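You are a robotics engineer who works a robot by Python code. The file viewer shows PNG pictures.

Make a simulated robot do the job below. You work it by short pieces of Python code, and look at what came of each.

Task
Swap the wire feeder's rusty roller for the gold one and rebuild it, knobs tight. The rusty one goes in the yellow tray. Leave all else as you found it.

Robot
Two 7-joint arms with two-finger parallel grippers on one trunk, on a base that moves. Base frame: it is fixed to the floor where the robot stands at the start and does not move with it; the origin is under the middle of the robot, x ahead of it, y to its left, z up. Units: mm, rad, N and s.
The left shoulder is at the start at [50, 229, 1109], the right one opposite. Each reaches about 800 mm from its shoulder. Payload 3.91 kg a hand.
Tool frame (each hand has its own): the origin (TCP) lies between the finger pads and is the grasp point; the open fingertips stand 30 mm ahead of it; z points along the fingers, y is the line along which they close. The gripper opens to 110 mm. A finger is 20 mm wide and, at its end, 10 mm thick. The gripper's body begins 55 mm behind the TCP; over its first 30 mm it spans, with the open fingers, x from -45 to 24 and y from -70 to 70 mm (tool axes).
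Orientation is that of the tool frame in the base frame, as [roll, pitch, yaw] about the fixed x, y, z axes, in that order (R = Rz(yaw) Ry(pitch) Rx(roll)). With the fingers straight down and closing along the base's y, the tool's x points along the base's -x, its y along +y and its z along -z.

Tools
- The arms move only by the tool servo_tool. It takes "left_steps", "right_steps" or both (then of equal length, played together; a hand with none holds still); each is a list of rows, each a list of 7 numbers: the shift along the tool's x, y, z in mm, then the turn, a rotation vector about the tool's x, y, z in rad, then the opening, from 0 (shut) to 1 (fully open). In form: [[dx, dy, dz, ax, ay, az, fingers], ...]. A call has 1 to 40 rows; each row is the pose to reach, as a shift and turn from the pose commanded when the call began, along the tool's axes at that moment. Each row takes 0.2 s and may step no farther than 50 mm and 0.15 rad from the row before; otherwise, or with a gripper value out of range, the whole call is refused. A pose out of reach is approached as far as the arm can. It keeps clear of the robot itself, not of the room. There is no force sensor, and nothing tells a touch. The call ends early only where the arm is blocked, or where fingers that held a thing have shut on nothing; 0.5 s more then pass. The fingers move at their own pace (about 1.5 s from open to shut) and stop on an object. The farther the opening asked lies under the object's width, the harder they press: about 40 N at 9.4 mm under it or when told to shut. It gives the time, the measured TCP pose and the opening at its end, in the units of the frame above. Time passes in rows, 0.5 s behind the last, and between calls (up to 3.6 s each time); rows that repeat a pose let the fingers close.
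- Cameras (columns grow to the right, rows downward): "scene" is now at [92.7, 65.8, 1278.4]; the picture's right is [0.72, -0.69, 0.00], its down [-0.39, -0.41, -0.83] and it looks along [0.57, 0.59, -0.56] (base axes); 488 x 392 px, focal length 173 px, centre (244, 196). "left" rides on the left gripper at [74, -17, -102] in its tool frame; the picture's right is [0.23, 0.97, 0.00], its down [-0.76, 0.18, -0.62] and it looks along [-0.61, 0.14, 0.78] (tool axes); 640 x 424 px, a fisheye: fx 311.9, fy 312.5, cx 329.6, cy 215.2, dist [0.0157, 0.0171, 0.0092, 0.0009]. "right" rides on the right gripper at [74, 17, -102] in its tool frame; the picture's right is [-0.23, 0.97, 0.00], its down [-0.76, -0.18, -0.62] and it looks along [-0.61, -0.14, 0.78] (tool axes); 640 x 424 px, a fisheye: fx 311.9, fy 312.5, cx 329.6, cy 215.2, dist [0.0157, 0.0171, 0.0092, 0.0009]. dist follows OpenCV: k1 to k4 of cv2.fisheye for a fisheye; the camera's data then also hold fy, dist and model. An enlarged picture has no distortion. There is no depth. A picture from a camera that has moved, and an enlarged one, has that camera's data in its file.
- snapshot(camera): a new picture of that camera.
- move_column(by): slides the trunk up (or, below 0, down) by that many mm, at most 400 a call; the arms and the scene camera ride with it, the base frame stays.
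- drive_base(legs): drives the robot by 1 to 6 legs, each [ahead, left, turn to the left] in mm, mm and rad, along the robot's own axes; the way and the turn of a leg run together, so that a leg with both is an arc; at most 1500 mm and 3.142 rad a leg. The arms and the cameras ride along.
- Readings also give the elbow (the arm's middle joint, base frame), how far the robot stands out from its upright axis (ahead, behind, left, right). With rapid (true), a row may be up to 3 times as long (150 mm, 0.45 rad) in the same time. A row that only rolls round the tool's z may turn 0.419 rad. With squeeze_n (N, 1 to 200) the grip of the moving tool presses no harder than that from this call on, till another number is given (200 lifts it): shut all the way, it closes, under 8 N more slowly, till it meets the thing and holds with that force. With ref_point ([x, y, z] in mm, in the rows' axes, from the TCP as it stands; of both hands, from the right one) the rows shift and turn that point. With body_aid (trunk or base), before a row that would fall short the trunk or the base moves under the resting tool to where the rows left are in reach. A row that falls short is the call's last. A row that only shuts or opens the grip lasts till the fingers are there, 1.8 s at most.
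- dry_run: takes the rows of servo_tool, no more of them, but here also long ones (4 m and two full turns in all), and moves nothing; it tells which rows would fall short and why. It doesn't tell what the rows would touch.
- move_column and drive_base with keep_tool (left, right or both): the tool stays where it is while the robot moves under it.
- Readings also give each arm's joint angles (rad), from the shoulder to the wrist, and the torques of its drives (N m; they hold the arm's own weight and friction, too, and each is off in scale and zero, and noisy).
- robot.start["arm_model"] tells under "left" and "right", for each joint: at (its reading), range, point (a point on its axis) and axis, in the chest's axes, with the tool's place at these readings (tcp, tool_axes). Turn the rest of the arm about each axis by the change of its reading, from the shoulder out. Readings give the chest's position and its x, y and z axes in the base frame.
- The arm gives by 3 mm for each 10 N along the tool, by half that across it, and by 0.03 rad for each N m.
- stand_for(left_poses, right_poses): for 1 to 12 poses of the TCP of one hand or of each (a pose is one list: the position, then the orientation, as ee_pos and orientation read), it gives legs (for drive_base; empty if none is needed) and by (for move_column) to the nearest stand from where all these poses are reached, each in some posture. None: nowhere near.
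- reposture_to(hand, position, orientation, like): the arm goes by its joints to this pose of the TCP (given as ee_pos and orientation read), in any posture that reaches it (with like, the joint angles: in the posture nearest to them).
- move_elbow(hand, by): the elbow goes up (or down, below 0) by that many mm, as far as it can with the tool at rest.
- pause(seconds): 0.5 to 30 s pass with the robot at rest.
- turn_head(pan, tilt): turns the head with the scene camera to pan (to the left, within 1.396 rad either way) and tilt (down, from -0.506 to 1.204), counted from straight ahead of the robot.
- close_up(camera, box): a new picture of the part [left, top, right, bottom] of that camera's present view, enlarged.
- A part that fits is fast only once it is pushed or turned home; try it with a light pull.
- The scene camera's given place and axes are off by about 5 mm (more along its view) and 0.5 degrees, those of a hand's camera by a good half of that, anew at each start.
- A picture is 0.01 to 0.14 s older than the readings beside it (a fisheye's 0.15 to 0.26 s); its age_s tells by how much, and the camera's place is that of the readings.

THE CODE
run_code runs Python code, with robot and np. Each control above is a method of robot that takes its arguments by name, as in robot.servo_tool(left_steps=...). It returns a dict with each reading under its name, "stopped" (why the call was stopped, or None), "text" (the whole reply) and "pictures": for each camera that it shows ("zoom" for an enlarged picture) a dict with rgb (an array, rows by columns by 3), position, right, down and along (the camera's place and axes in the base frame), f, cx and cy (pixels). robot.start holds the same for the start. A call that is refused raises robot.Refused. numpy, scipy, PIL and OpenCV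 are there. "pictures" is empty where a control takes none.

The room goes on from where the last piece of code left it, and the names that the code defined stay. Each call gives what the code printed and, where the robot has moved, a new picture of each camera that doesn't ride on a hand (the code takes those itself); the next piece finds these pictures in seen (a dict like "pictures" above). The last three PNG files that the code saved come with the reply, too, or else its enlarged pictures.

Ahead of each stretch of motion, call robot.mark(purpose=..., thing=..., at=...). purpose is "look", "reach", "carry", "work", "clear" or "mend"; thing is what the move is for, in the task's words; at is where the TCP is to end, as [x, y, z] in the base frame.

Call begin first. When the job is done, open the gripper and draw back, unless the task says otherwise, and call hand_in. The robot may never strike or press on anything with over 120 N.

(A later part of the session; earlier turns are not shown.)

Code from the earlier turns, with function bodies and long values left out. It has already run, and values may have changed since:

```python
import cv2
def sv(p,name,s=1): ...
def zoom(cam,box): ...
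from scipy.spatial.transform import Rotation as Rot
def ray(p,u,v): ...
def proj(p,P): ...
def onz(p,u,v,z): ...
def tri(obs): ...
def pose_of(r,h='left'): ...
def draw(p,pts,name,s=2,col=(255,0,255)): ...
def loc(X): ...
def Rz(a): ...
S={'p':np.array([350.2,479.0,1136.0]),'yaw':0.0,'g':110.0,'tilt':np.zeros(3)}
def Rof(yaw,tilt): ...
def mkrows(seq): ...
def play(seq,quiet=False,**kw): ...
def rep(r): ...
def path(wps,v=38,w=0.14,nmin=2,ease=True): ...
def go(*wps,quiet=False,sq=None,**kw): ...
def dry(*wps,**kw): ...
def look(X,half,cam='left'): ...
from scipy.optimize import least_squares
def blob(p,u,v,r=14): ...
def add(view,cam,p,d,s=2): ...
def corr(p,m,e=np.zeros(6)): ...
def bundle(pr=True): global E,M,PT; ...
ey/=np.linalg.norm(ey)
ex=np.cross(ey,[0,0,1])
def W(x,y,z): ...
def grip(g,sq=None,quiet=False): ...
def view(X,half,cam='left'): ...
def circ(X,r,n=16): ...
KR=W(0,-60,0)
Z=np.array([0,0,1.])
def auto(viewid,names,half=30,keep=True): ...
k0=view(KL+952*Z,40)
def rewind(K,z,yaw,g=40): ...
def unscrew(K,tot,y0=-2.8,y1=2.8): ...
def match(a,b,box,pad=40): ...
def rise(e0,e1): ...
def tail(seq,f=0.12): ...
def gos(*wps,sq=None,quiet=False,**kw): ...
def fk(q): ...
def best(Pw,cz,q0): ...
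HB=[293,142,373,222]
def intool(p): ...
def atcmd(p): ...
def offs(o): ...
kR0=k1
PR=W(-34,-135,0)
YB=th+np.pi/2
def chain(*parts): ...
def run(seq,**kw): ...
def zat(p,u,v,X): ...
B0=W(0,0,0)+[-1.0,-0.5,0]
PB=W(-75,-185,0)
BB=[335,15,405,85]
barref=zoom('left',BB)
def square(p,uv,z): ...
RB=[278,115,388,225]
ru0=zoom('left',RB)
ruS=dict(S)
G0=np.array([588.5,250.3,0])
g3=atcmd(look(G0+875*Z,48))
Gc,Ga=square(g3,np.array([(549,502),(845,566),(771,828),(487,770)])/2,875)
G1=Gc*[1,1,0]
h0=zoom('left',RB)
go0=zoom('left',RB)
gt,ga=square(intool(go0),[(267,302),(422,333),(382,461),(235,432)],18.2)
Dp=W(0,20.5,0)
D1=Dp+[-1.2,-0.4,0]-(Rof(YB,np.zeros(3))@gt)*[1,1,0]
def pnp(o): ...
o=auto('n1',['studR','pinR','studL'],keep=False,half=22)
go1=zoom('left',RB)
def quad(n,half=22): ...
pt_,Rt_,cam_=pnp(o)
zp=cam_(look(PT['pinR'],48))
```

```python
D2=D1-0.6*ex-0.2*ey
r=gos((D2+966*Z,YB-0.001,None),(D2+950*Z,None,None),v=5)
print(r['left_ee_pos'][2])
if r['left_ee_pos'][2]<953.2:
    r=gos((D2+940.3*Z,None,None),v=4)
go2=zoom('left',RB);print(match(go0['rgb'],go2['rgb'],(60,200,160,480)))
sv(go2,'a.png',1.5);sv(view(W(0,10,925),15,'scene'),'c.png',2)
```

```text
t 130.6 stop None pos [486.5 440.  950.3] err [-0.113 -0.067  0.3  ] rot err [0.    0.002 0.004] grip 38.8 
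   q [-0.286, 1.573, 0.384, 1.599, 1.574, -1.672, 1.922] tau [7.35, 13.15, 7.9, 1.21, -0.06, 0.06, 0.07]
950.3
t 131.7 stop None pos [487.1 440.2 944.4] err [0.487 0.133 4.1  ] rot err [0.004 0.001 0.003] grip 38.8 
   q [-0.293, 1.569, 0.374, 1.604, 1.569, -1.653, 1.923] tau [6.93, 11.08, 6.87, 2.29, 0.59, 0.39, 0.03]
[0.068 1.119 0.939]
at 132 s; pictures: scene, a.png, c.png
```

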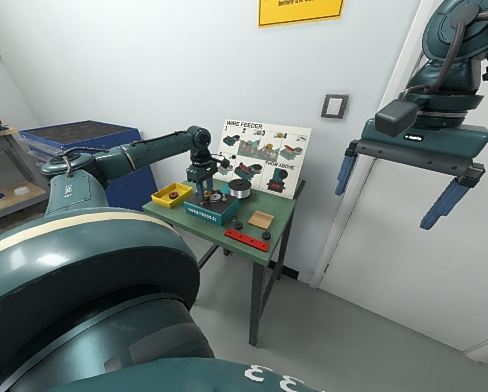

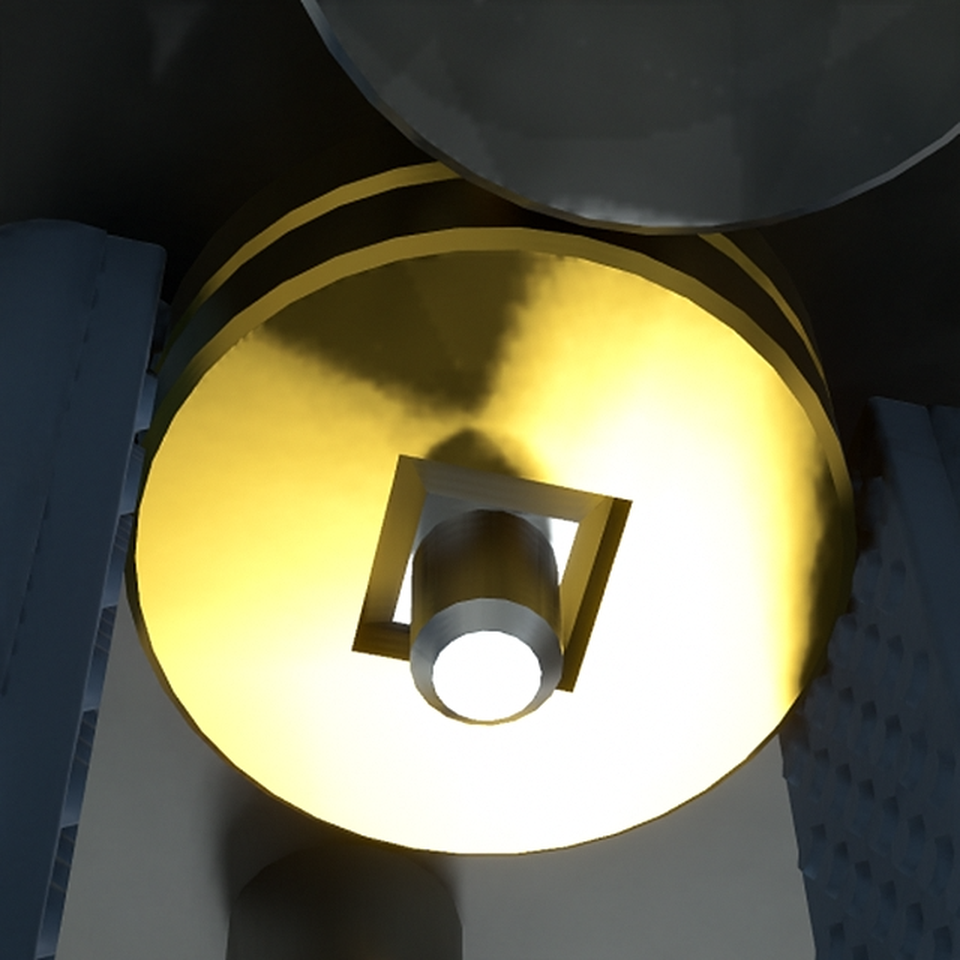

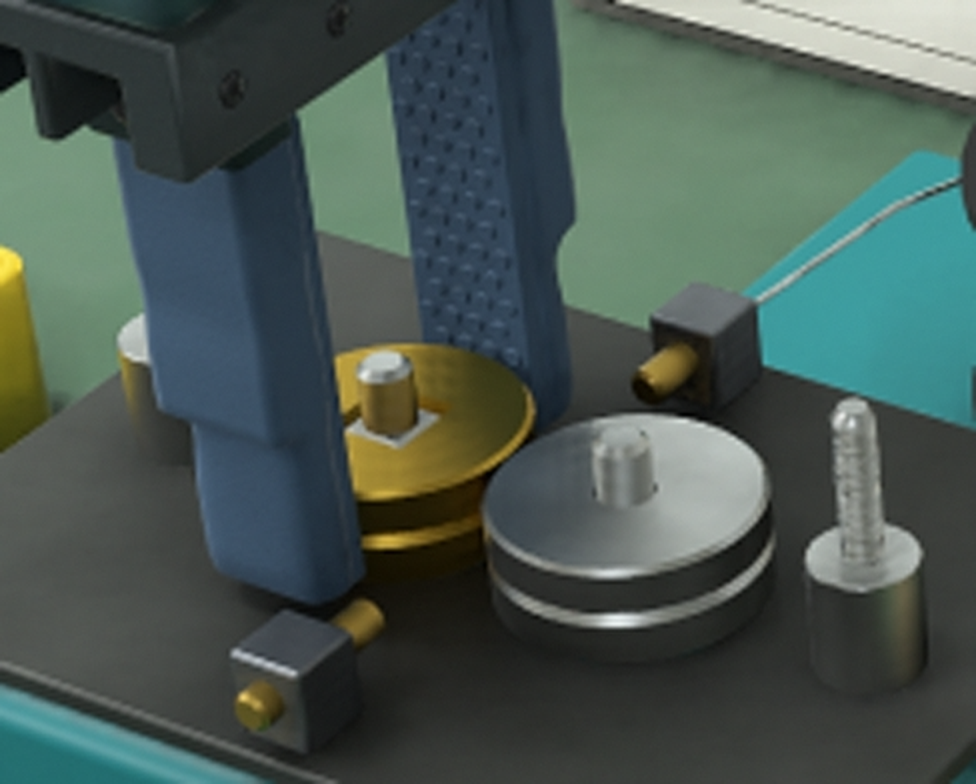

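```python
robot.mark(purpose='clear',thing='gold roller',at=list(D2+990*Z))
play([(D2+943*Z,S['yaw'],0,S['tilt']),(D2+943*Z,S['yaw'],52,S['tilt'])])
robot.mark(purpose='reach',thing='red bar',at=list(PB+880*Z))
run(tail(chain(([(D2+968*Z,None,None)],dict(v=14,ease=False)),([(W(-3,14,998),None,None),(W(-35,-80,1002),None,44),(W(-68,-168,965),YB+0.005,42),(PB+915*Z,None,None),(PB+898*Z,None,None)],{}),([(PB+880.2*Z,None,None)],dict(v=9)))))
b1=zoom('left',BB);sv(np.hstack([barref['rgb'],b1['rgb']]),'a.png')
sv(view(W(0,10,925),15,'scene'),'c.png',2)
```

```text
t 132.6 stop None pos [487.7 438.6 944.4] err [ 1.087 -1.467  1.4  ] rot err [0.004 0.002 0.003] grip 52.0 
   q [-0.295, 1.574, 0.37, 1.602, 1.574, -1.648, 1.925] tau [7.15, 12.55, 7.61, 0.74, -0.1, 0.06, 0.02]
t 135.8 stop None pos [480.9 220.7 881.5] err [-1.27  -0.644  1.3  ] rot err [-0.001  0.002 -0.003] grip 41.7 
   q [-0.745, 1.998, 0.456, 2.122, 1.677, -1.131, 2.667] tau [9.01, 5.8, 6.37, 0.43, -0.17, 0.17, 0.06]
at 136 s; pictures: scene, a.png, c.png
```

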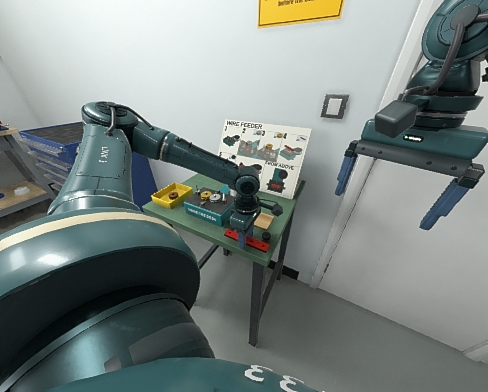

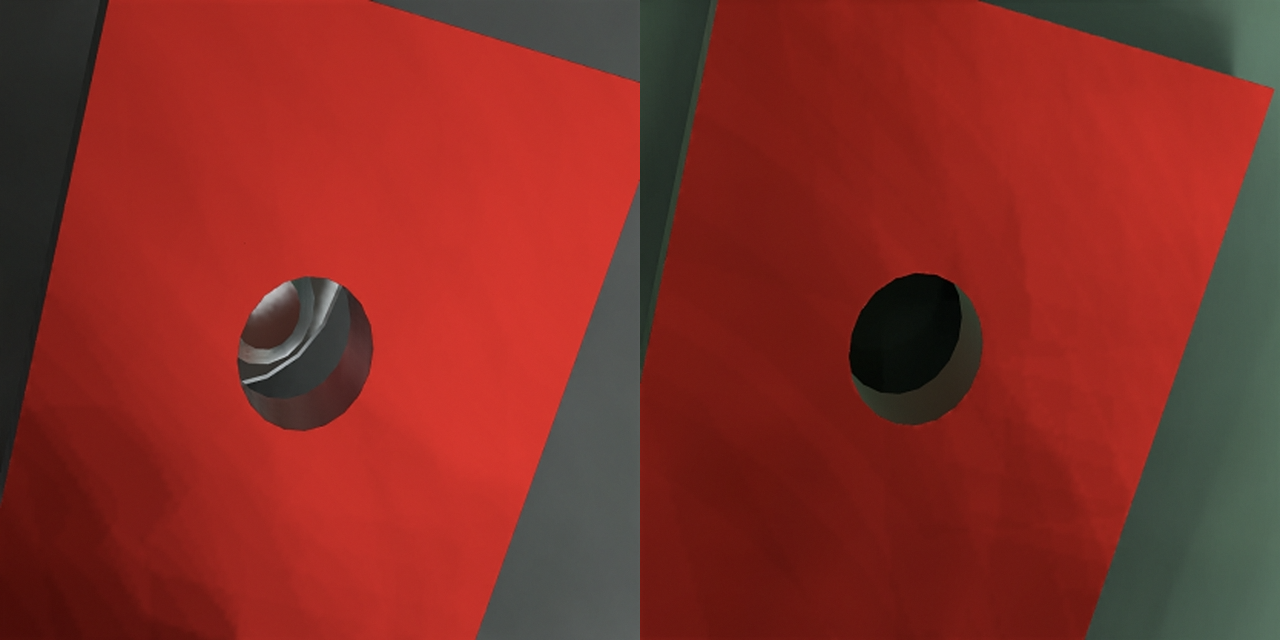

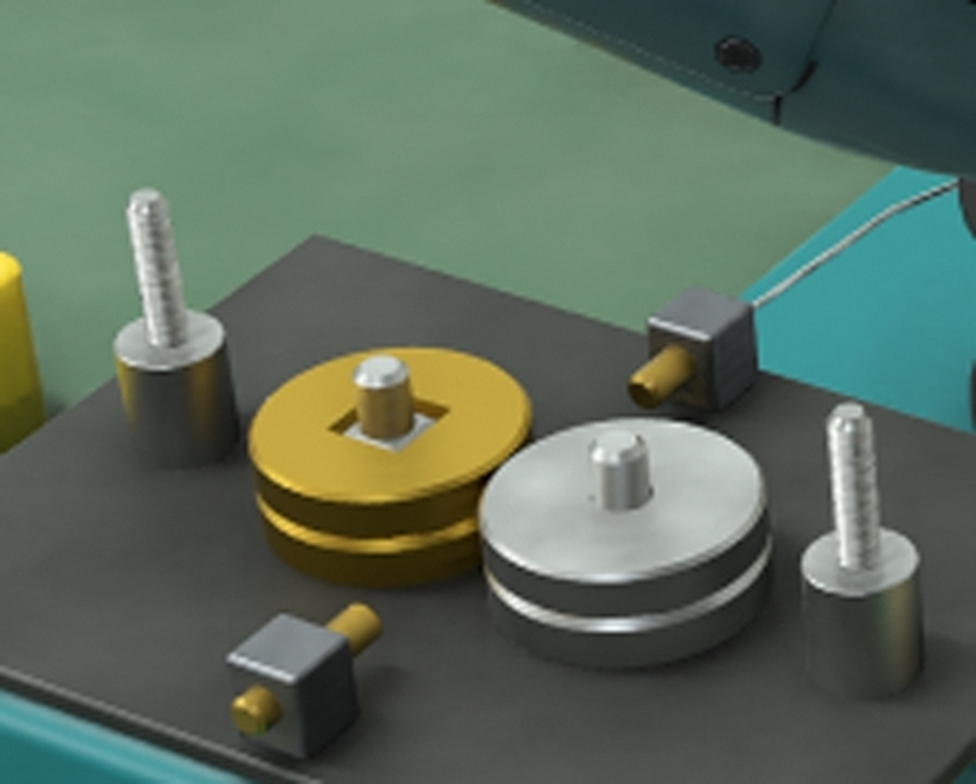

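```python
grip(0);assert 25<S['r']['left_grip_width']<30
robot.mark(purpose='carry',thing='red bar',at=list(B0+958*Z))
B1=W(0,0,0)+[-1.4,-0.6,0]
run(tail(chain(([(PB+900*Z,None,None)],dict(v=12,ease=False)),([(W(-73,-182,955),None,None),(W(-62,-150,998),None,None),(W(-12,-25,1006),None,None),(B1+998*Z,YB,None)],{}),([(B1+985*Z,None,None)],dict(v=6)))))
b2_=zoom('left',BB);sv(np.hstack([barref['rgb'],b2_['rgb']]),'a.png')
def holes(zt_):
    out=[]
    s=intool(robot.snapshot(camera='left')['pictures']['left'])
    for x in (60,20.5,-20.5):
        u=proj(s,[x,0,zt_]);z=intool(zoom('left',[int(u[0]-20),int(u[1]-20),int(u[0]+20),int(u[1]+20)]))
        im=z['rgb'].astype(float);red=im[:,:,0]-im[:,:,1];bg=cv2.medianBlur(np.clip(red,0,255).astype(np.uint8),5).astype(float)
        ref=np.median(np.r_[bg[100:540,100],bg[100,100:540],bg[540,100:540]])
        m=(bg<0.65*ref).astype(np.uint8);q=proj(z,[x,0,zt_])
        cn=[c for c in cv2.findContours(m,cv2.RETR_EXTERNAL,cv2.CHAIN_APPROX_NONE)[0] if len(c)>200 and np.linalg.norm(c[:,0].mean(0)-q)<80][0]
        X=np.array([onz(z,u+.5,v+.5,zt_)[:2] for u,v in cn[::5,0]])
        f=least_squares(lambda c:np.linalg.norm(X-c[:2],axis=1)-c[2],[*X.mean(0),4],loss='cauchy',f_scale=.1)
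        print('hole',f.x,np.std(f.fun));out.append(np.r_[f.x[:2],zt_])
    return out
H=holes(22.5)
o={n:quad(n) for n in ('guideF','guideB')}
pt_,Rt_,cam_=pnp(o)
for h in H: print(loc(pt_+Rt_@h))
draw(cam_(b2_),circ(PT['studR'],2,10),'b.png',1.5);sv(view(W(0,0,945),25,'scene'),'c.png',2)
```

```text
t 136.6 stop None pos [481.1 220.2 881.4] err [-1.07  -1.144  1.2  ] rot err [-0.001  0.002 -0.003] grip 27.0 
   q [-0.745, 2.0, 0.456, 2.122, 1.677, -1.129, 2.667] tau [9.64, 5.94, 6.54, 0.45, -0.07, 0.04, 0.0]
t 139.9 stop None pos [494.1 419.7 984.8] err [ 0.572 -0.261 -0.2  ] rot err [-0.001  0.003  0.002] grip 27.0 
   q [-0.271, 1.665, 0.393, 1.621, 1.669, -1.689, 1.979] tau [8.41, 12.38, 7.89, 0.74, -0.15, 0.13, 0.01]
hole [58.48  -0.114  3.536] 0.018419169167545664
hole [19.629  0.58   3.638] 0.9481472639898998
Traceback (most recent call last):
  File "code42", line 19, in <module>
    H=holes(22.5)
  File "code42", line 14, in holes
    cn=[c for c in cv2.findContours(m,cv2.RETR_EXTERNAL,cv2.CHAIN_APPROX_NONE)[0] if len(c)>200 and np.linalg.norm(c[:,0].mean(0)-q)<80][0]
       ~~~~~~~~~~~~~~~~~~~~~~~~~~~~~~~~~~~~~~~~~~~~~~~~~~~~~~~~~~~~~~~~~~~~~~~~~~~~~~~~~~~~~~~~~~~~~~~~~~~~~~~~~~~~~~~~~~~~~~~~~~~~~~~~~^^^
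IndexError: list index out of range
at 140 s; pictures: scene, a.png
```

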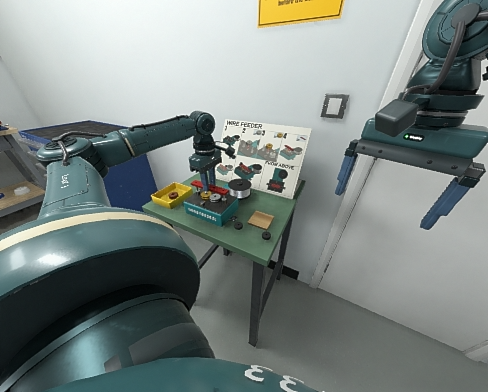

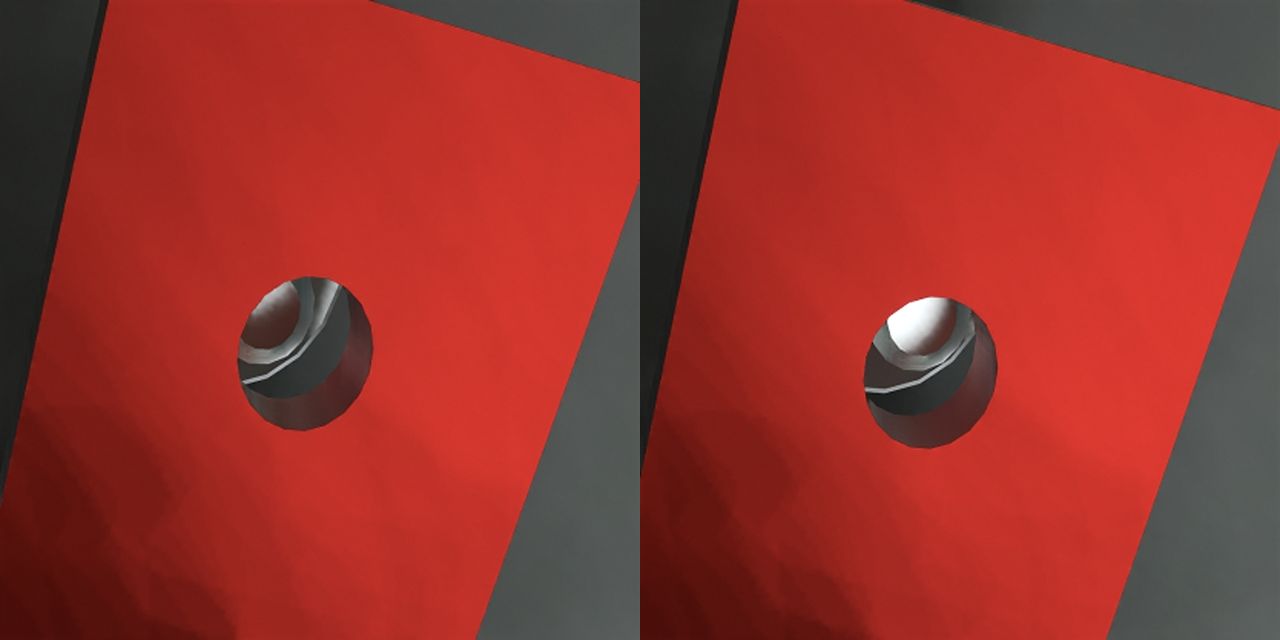

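```python
zb=zoom('left',[275,112,395,232]);sv(zb,'a.png',2)
o={n:quad(n) for n in ('guideF','guideB')}
pt_,Rt_,cam_=pnp(o)
zh=zoom('left',[355,36,385,66])
draw(cam_(zh),circ(PT['studR'],2,10),'b.png',1.5)
pf=look(PT['plateFR'],20);pb=look(PT['plateBL'],20)
sv(np.hstack([draw(cam_(pf),[PT['plateFR']],None,1),draw(cam_(pb),[PT['plateBL']],None,1)]),'c.png')
```

```text
guideF size [10.193 10.352]
guideB size [10.381 10.291]
true - cmd [ 2.12  -0.21   2.762] [-0.072  0.077 -1.653] res [ 0.01   0.003 -0.011 -0.003]
at 140 s; pictures: a.png, b.png, c.png
```

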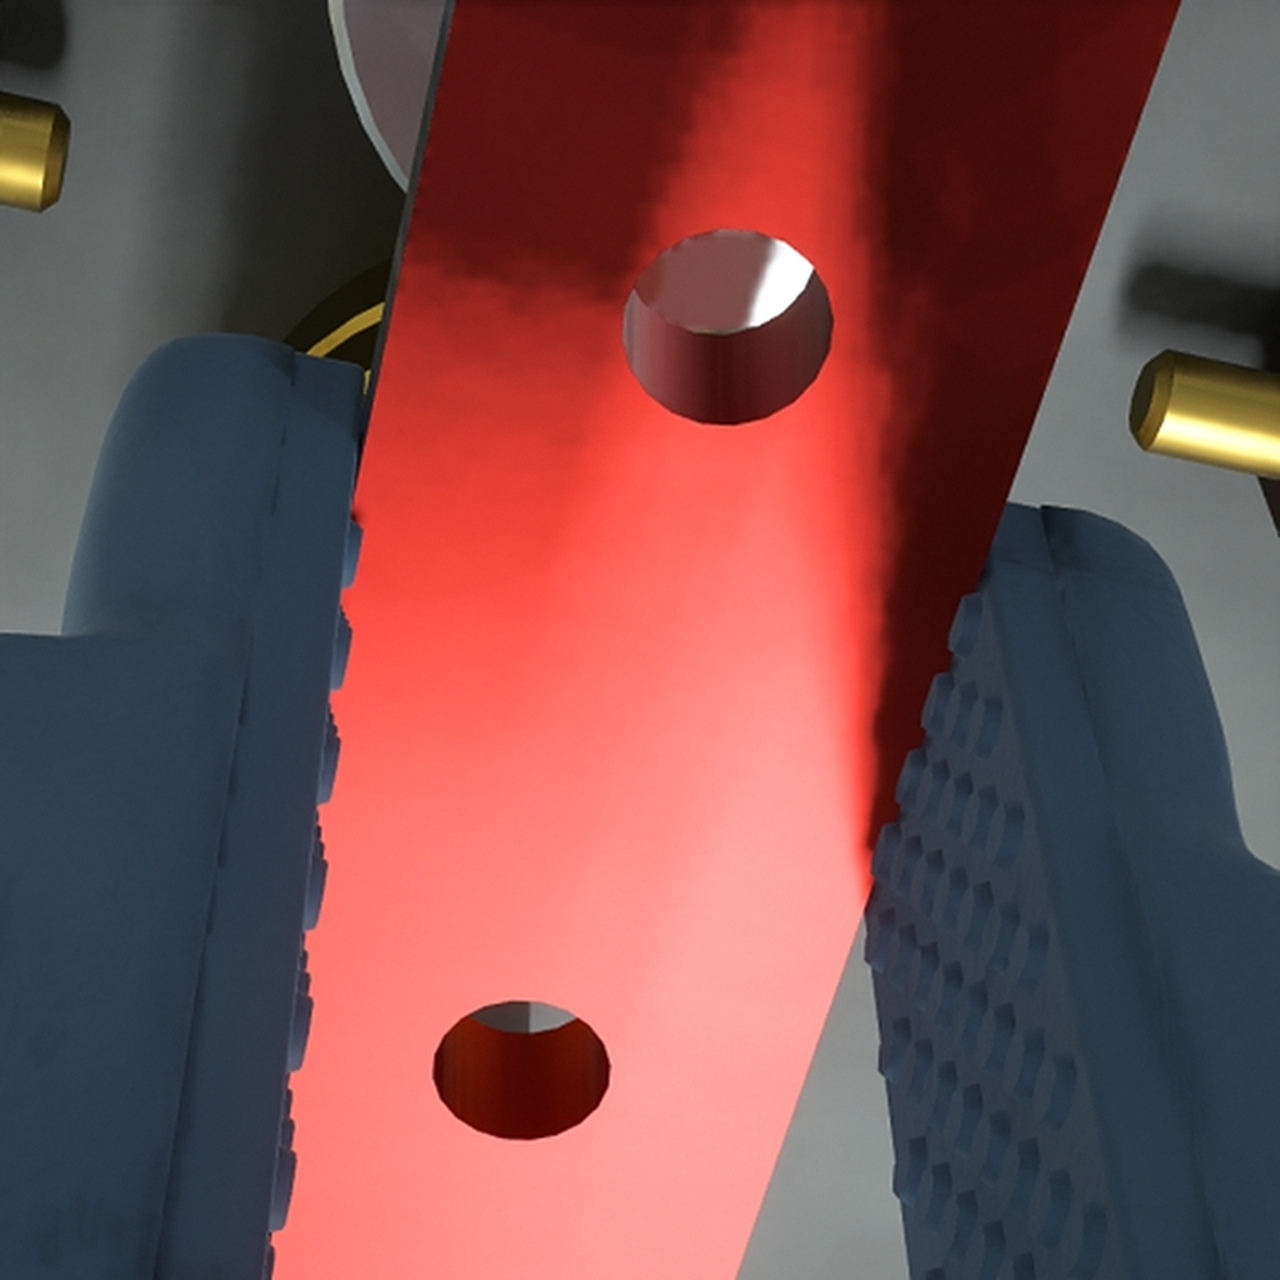

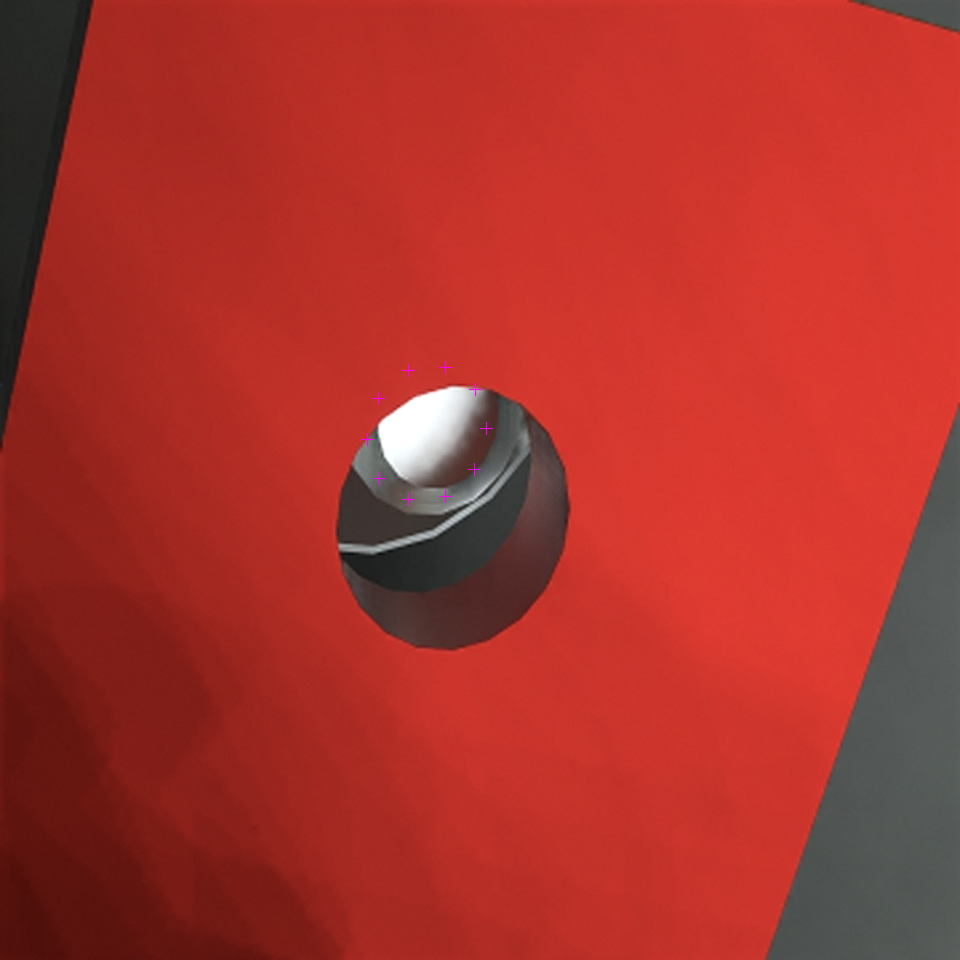

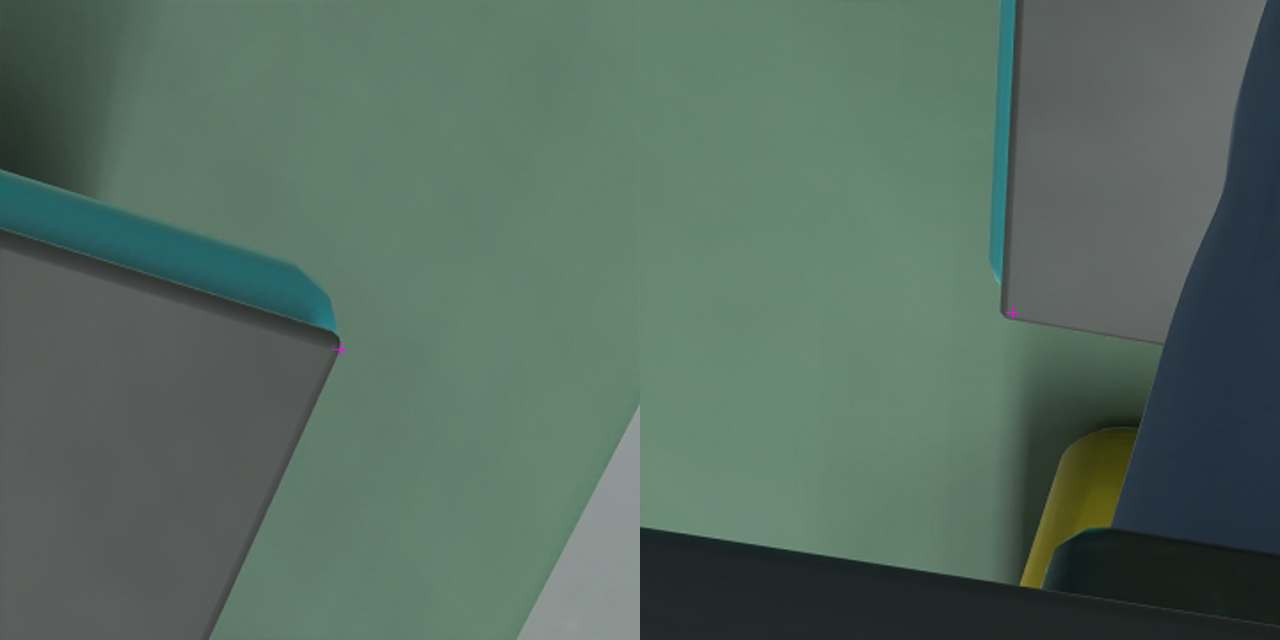

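```python
o['studR']=(zh,(438/1.5,423/1.5))
pt_,Rt_,cam_=pnp(o)
for zt_ in (22.5,23.5,24.5):
    H=[onz(intool(zh),453/1.5,518/1.5,zt_),onz(intool(zb),728.5/2,326.5/2,zt_),onz(intool(zb),521.5/2,1070/2,zt_)]
    print(zt_,H,[loc(pt_+Rt_@h) for h in H])
```

```text
true - cmd [2.244 0.335 2.513] [-6.034  2.21   0.39 ] res [ 0.059  0.049 -0.065  0.037  0.005 -0.087]
22.5 [array([58.55, -0.12, 22.5 ]), array([19.108,  0.024, 22.5  ]), array([-21.947,   0.136,  22.5  ])] [array([  0.771, -59.18 , 965.307]), array([  0.611, -19.739, 965.109]), array([  0.483,  21.316, 964.903])]
23.5 [array([58.422,  0.032, 23.5  ]), array([18.666,  0.178, 23.5  ]), array([-22.717,   0.291,  23.5  ])] [array([  0.615, -59.057, 964.307]), array([  0.453, -19.301, 964.108]), array([  0.324,  22.081, 963.9  ])]
24.5 [array([58.294,  0.185, 24.5  ]), array([18.223,  0.331, 24.5  ]), array([-23.487,   0.445,  24.5  ])] [array([  0.458, -58.934, 963.307]), array([  0.295, -18.864, 963.106]), array([  0.165,  22.846, 962.897])]
at 140 s; pictures: none, as the robot has not moved
```

```python
B2=B1-0.6*ex-0.8*ey
r=gos((B2+983*Z,YB-0.003,None),(B2+974*Z,None,None),v=3)
b3_=zoom('left',BB)
if r['left_ee_pos'][2]<977:
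    r=gos((B2+955.5*Z,None,None),v=5)
b4_=zoom('left',BB);sv(np.hstack([b3_['rgb'],b4_['rgb']]),'a.png');sv(view(W(0,0,935),22,'scene'),'c.png',2)
```

```text
t 141.4 stop None pos [493.1 419.5 974.1] err [-0.111  0.488  0.1  ] rot err [-0.002 -0.001  0.003] grip 27.0 
   q [-0.271, 1.644, 0.382, 1.639, 1.649, -1.676, 1.984] tau [6.73, 13.02, 7.46, 1.13, 0.1, -0.25, -0.05]
t 142.9 stop None pos [493.7 418.5 959. ] err [ 0.489 -0.512  3.5  ] rot err [ 0.001  0.001 -0.004] grip 27.0 
   q [-0.295, 1.635, 0.361, 1.642, 1.639, -1.634, 1.979] tau [5.75, 11.73, 6.17, 0.74, 0.02, 0.33, -0.01]
at 143 s; pictures: scene, a.png, c.png
```

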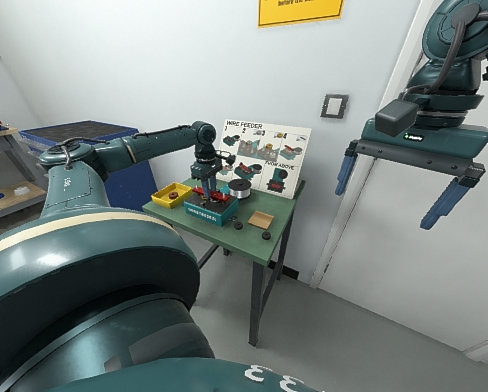

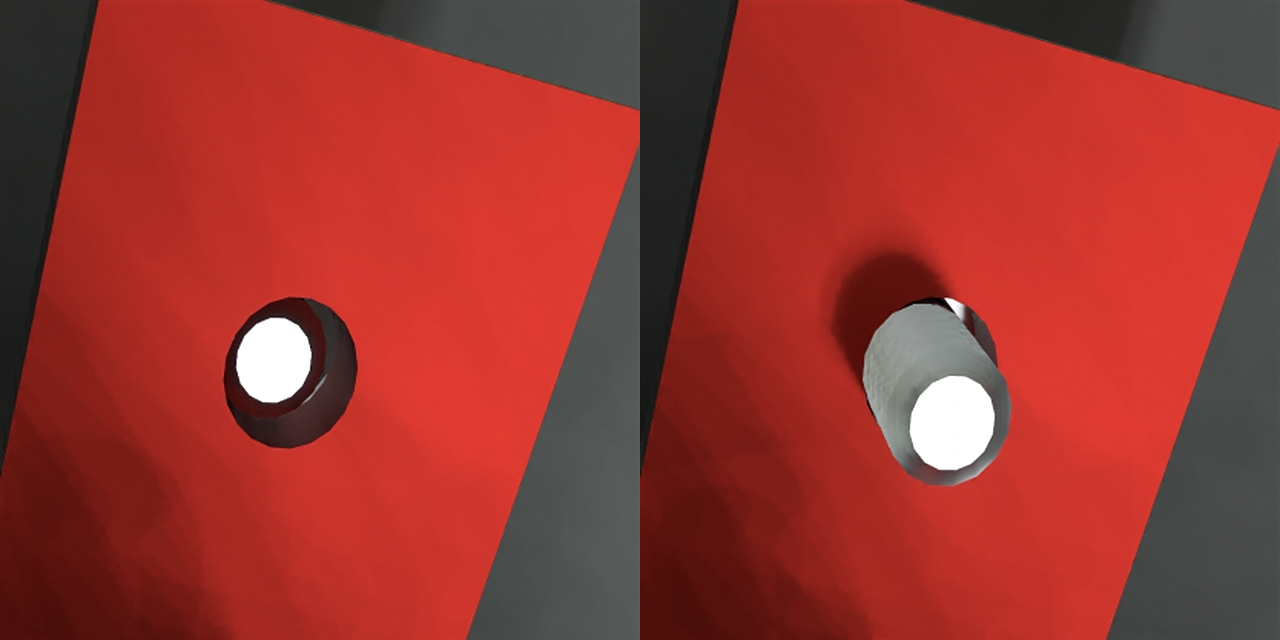

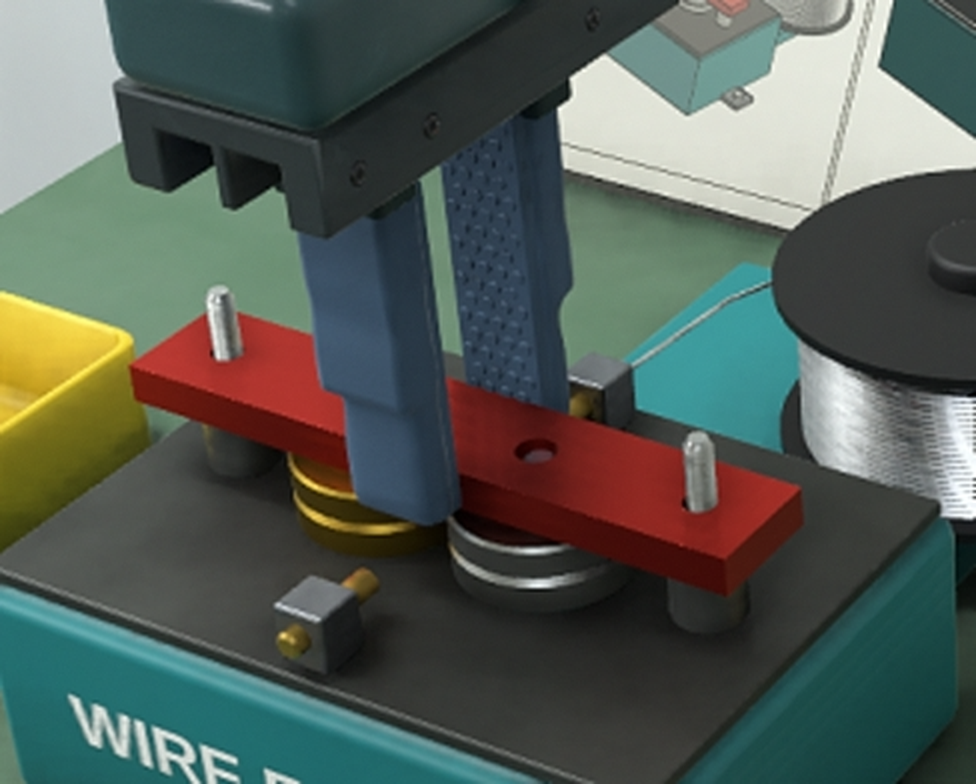

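```python
robot.mark(purpose='clear',thing='red bar',at=list(B2+995*Z))
play([(B2+958.3*Z,S['yaw'],0,S['tilt']),(B2+958.3*Z,S['yaw'],43,S['tilt'])],quiet=True)
robot.mark(purpose='reach',thing='right knob',at=list(PR+882*Z))
run(tail(chain(([(B2+988*Z,None,None),(W(-8,-40,1002),None,None),(W(-28,-115,992),None,None),(PR+955*Z,YB,None),(PR+900*Z,None,None)],{}),([(PR+882.2*Z,None,None)],dict(v=9)))))
h0=zoom('left',HB);sv(np.hstack([kR0['rgb'],h0['rgb']]),'a.png')
sv(view(W(0,0,925),14,'scene'),'c.png',2)
```

```text
t 146.0 stop None pos [504.  280.4 882.6] err [-1.288 -1.331  0.4  ] rot err [-0.003 -0.002  0.002] grip 43.0 
   q [-0.723, 1.906, 0.442, 1.95, 1.7, -1.196, 2.435] tau [9.55, 7.73, 6.9, 0.18, -0.12, 0.11, 0.01]
at 146 s; pictures: scene, a.png, c.png
```

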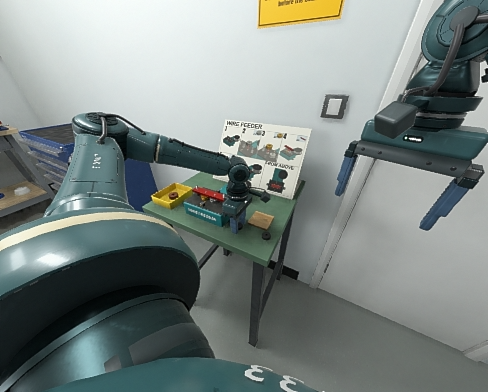

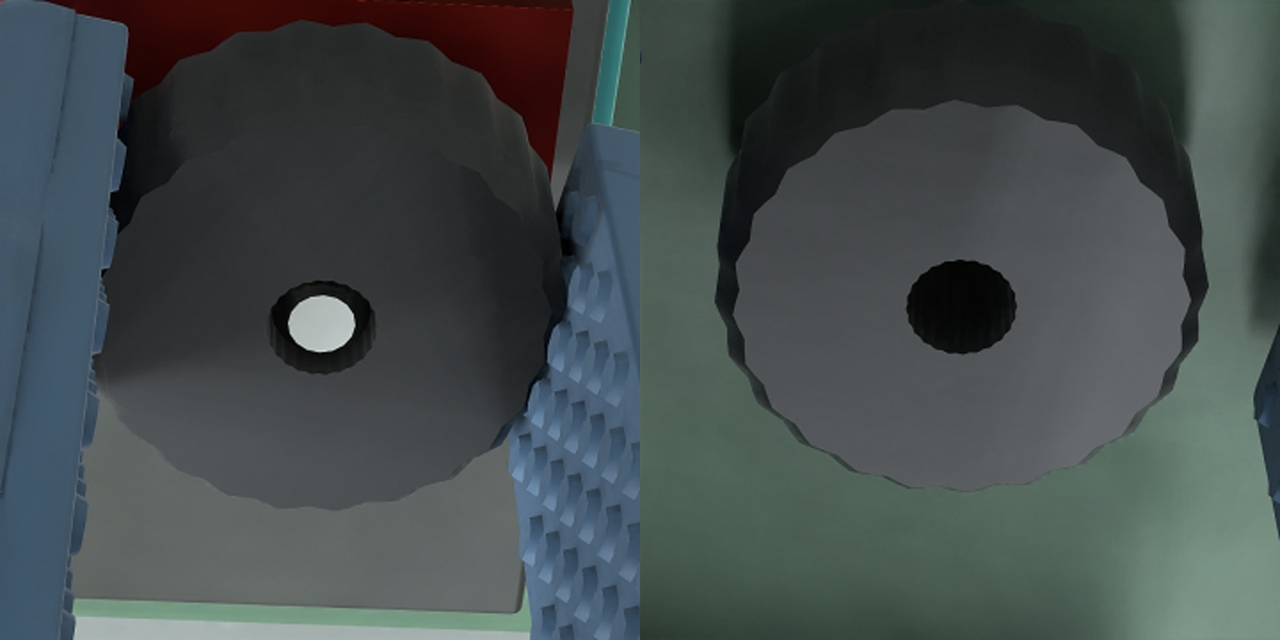

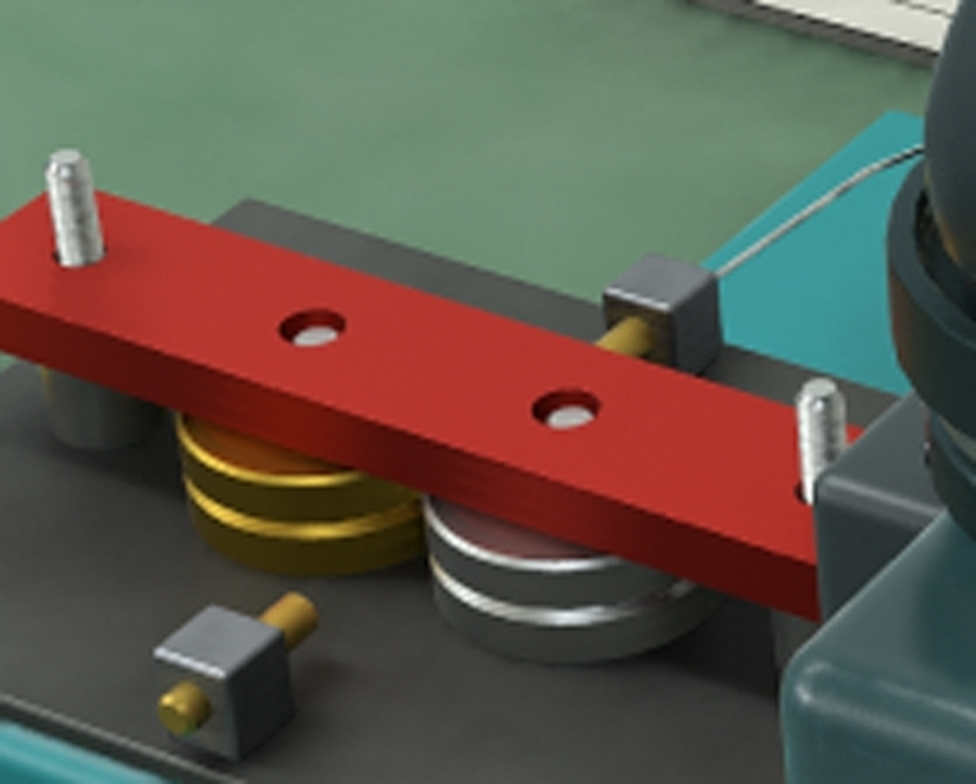

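```python
grip(0);assert 25<S['r']['left_grip_width']<30
robot.mark(purpose='carry',thing='right knob',at=list(KR+973*Z))
def knobtool(zt_=17.6):
    z=intool(zoom('left',HB));im=cv2.GaussianBlur(z['rgb'].astype(float).mean(2),(0,0),1.2)
    ref=np.median(np.r_[im[240:400,245],im[240:400,400]]);dk=np.median(im[300:340,300:340])
    m=(im<(ref+dk)/2).astype(np.uint8);m[:225]=0;m[420:]=0;m[:,:235]=0;m[:,410:]=0
    cn=max(cv2.findContours(m,cv2.RETR_EXTERNAL,cv2.CHAIN_APPROX_NONE)[0],key=cv2.contourArea)
    X=np.array([onz(z,u+.5,v+.5,zt_)[:2] for u,v in cn[::3,0]])
    f=least_squares(lambda c:np.linalg.norm(X-c[:2],axis=1)-c[2],[*X.mean(0),3],loss='cauchy',f_scale=.1)
    print('knob in tool',f.x,np.std(f.fun));return np.r_[f.x[:2],zt_]
kt=knobtool();assert np.linalg.norm(kt[:2])<2.5
K1=KR+[-1.0,-0.3,0]-(Rof(2.55,np.zeros(3))@kt)*[1,1,0]
run(tail(chain(([(PR+950*Z,2.1,None),(W(-30,-125,995),2.35,None),(W(-8,-78,1006),2.55,None),(K1+1000*Z,None,None)],{}),([(K1+987.5*Z,None,None)],dict(v=6)))))
kt=knobtool()
o=auto('n3',['studL','pinL','pinR'],keep=False,half=22)
draw(atcmd(robot.snapshot(camera='left')['pictures']['left']),PT.values(),'a.png');sv(view(KR+955*Z,14,'scene'),'c.png',2)
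```

```text
t 146.8 stop None pos [504.  280.5 882.7] err [-1.288 -1.231  0.5  ] rot err [-0.002 -0.003  0.002] grip 27.1 
   q [-0.723, 1.906, 0.442, 1.95, 1.7, -1.196, 2.433] tau [9.24, 7.65, 7.03, 0.19, -0.1, 0.09, 0.02]
knob in tool [0.135 0.011 3.26 ] 0.029886710403209348
t 149.4 stop None pos [512.9 364.2 987.8] err [0.136 0.787 0.3  ] rot err [-0.003 -0.004  0.003] grip 27.1 
   q [-0.403, 1.806, 0.438, 1.719, 1.792, -1.56, 2.796] tau [8.04, 10.71, 7.55, -0.39, -0.1, 0.23, -0.01]
knob in tool [0.149 0.021 3.261] 0.034287345254384906
n3 pinL off [-0.165 -0.93   0.   ] dia 6.05
at 149 s; pictures: scene, a.png, c.png
```

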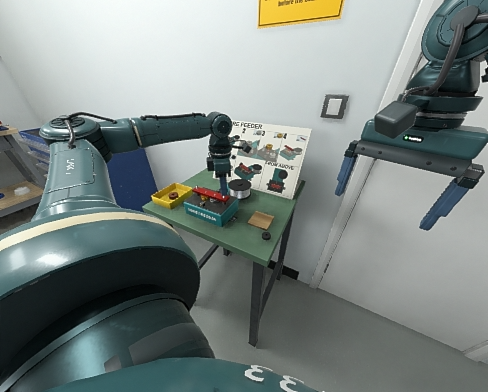

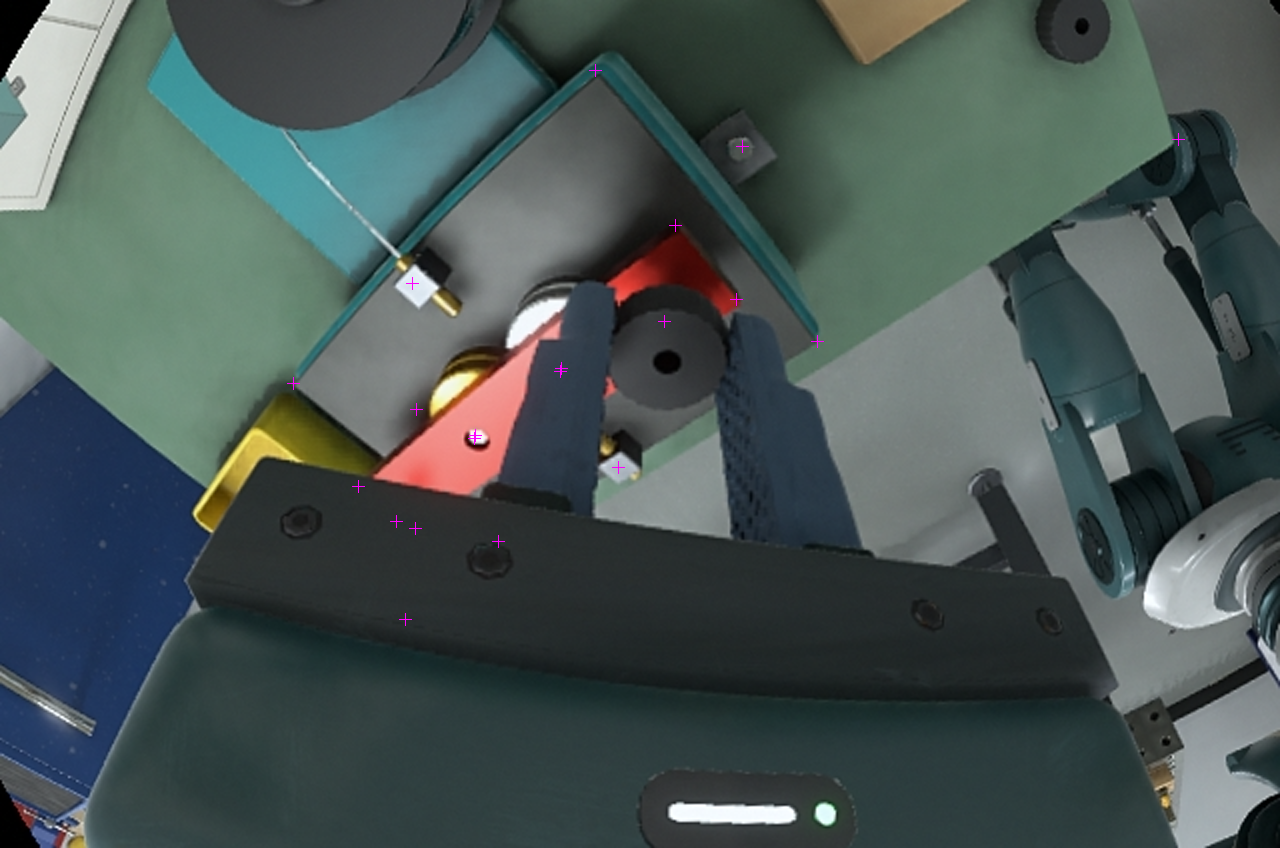

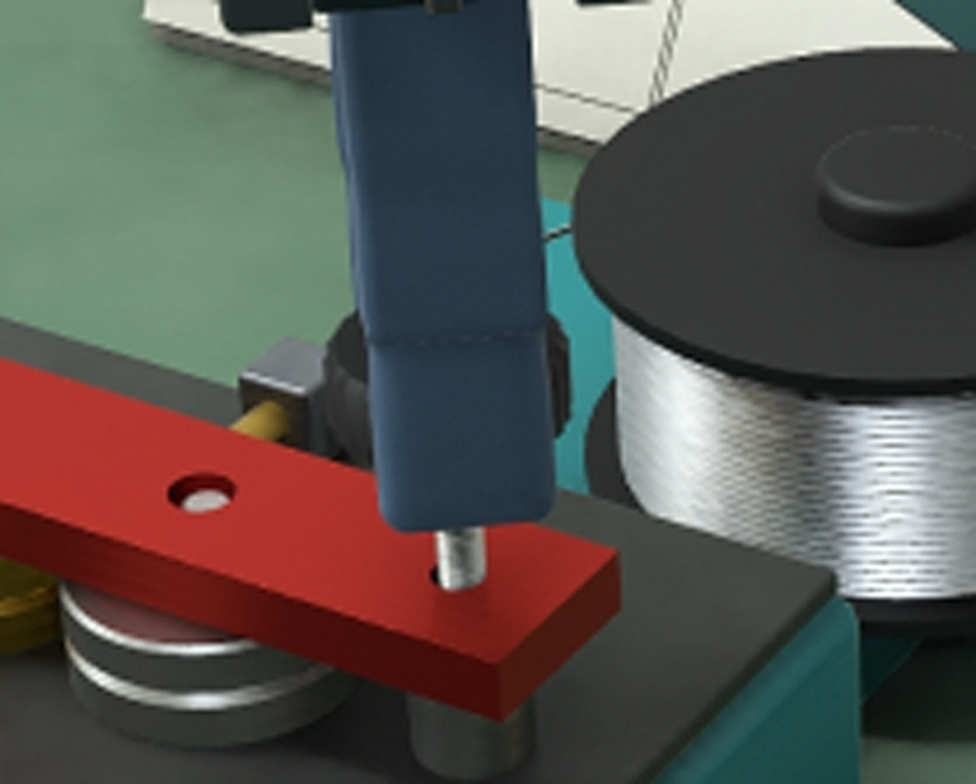

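```python
for n in ('guideF','guideB'): o[n]=quad(n)
pt_,Rt_,cam_=pnp(o);print(loc(pt_+Rt_@(kt+[0,0,15.7])))
sv(np.hstack([draw(cam_(look(PT[n],20)),[PT[n]],None,1) for n in ('plateFR','plateBR','guideF')]),'c.png',0.8)
```

```text
guideF size [10.649 10.648]
guideB size [10.267 10.442]
true - cmd [ 2.141 -0.269  1.326] [ 1.13  -0.631  1.509] res [ 0.036 -0.002 -0.016 -0.005 -0.021  0.007]
[  0.936 -60.889 955.526]
at 149 s; pictures: c.png
```

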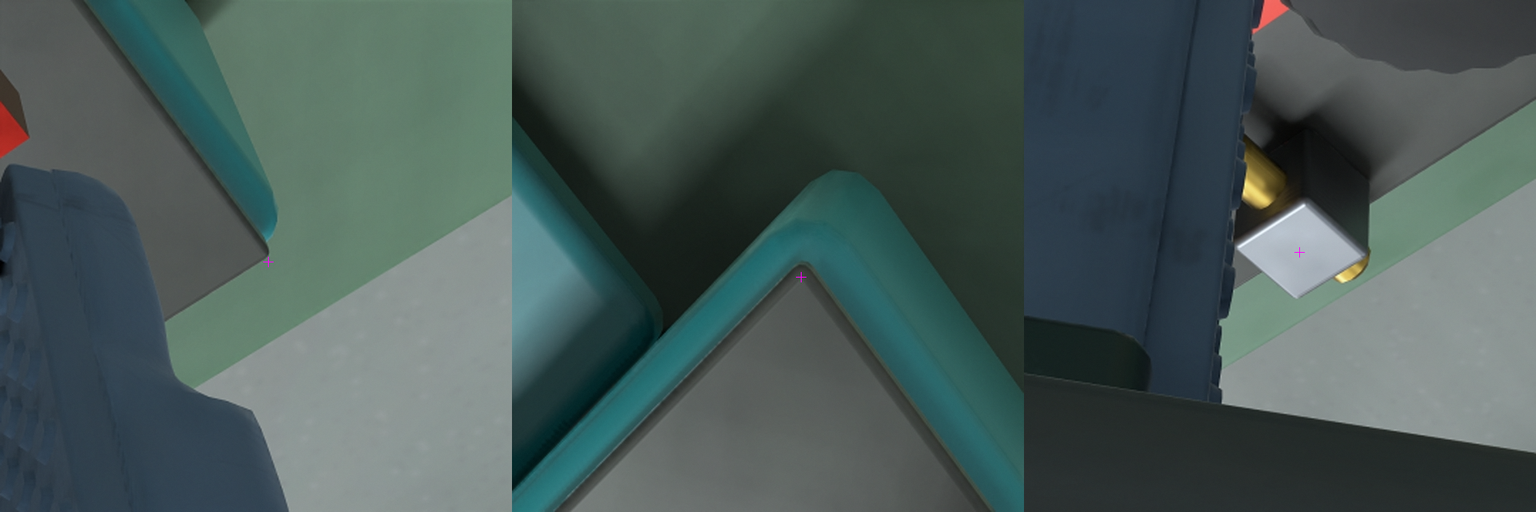

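```python
K2=K1-0.7*ex+0.6*ey;print(K2-KR)
r=gos((K2+985.5*Z,None,None),(K2+978*Z,None,None),v=3)
if r['left_ee_pos'][2]<981: r=gos((K2+971.3*Z,None,None),v=4)
k1=zoom('left',HB);sv(k1,'a.png')
```

```text
[-1.96   0.132  0.   ]
t 150.7 stop None pos [511.6 363.2 978.6] err [-0.311 -0.562  0.6  ] rot err [-0.004 -0.002  0.005] grip 27.1 
   q [-0.414, 1.796, 0.426, 1.73, 1.778, -1.539, 2.8] tau [8.08, 10.23, 7.55, 0.0, -0.14, 0.04, 0.01]
t 151.4 stop None pos [512.5 363.8 973.2] err [0.589 0.038 1.9  ] rot err [-0.002 -0.004  0.005] grip 27.1 
   q [-0.424, 1.796, 0.422, 1.731, 1.775, -1.524, 2.8] tau [6.52, 10.14, 6.08, 0.1, 0.01, 0.15, 0.0]
at 151 s; pictures: scene, a.png
```

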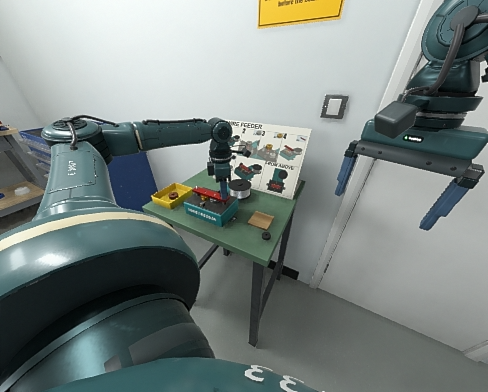

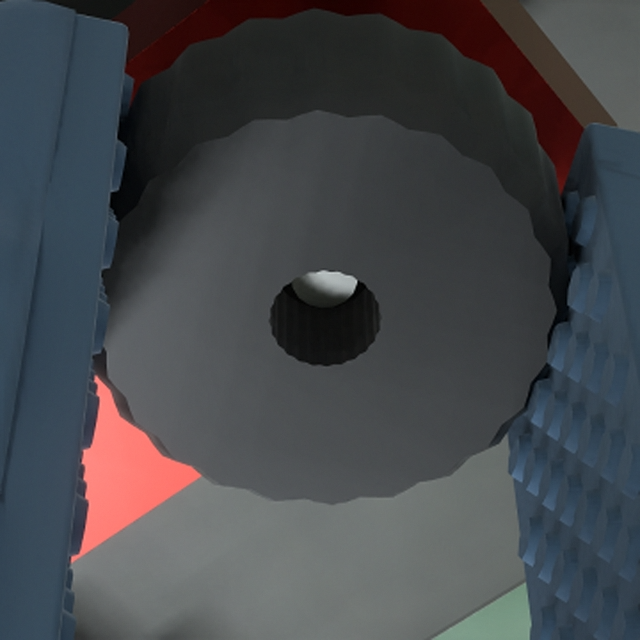

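```python
def height(z):
    im=cv2.GaussianBlur(z['rgb'].astype(float).mean(2),(0,0),1.0)
    w=im[240:400,270:375];ys,xs=np.nonzero(w>0.5*(w.max()+70));cx=int(xs.mean())+270
    col=im[:,cx-4:cx+5].mean(1);y0=int(ys.mean())+240;d=np.diff(np.log(col+15))
    a=y0+np.argmin(d[y0:y0+50]);b=a+4+np.argmax(d[a+4:a+80])
    def cen(i,s): ww=np.clip(s*np.diff(col)[i-3:i+4],0,None);return (ww*np.arange(i-3,i+4)).sum()/ww.sum()
    return cen(b,1)-cen(a,-1)
h_ref=height(kR0);print(h_ref,height(k0),(height(k1)-h_ref)/9.2)
robot.mark(purpose='work',thing='right knob',at=list(KR+969.5*Z))
KRc=KR+[-1.2,0.1,0]
go((KRc+970.6*Z,-3.05,None),w=0.41)
k2=zoom('left',HB);print((height(k2)-h_ref)/9.2);sv(np.hstack([k1['rgb'],k2['rgb']]),'a.png')
```

```text
21.762955635982337 21.8859947835615 4.08506498679008
t 154.8 stop None pos [513.  363.9 973.6] err [0.33  0.171 3.   ] rot err [ 0.001 -0.005  0.003] grip 27.1 
   q [-0.539, 1.751, 0.581, 1.733, 1.728, -1.574, -2.789] tau [7.92, 9.32, 6.59, 0.45, -0.17, 0.09, -0.03]
3.094502524677502
at 155 s; pictures: scene, a.png
```

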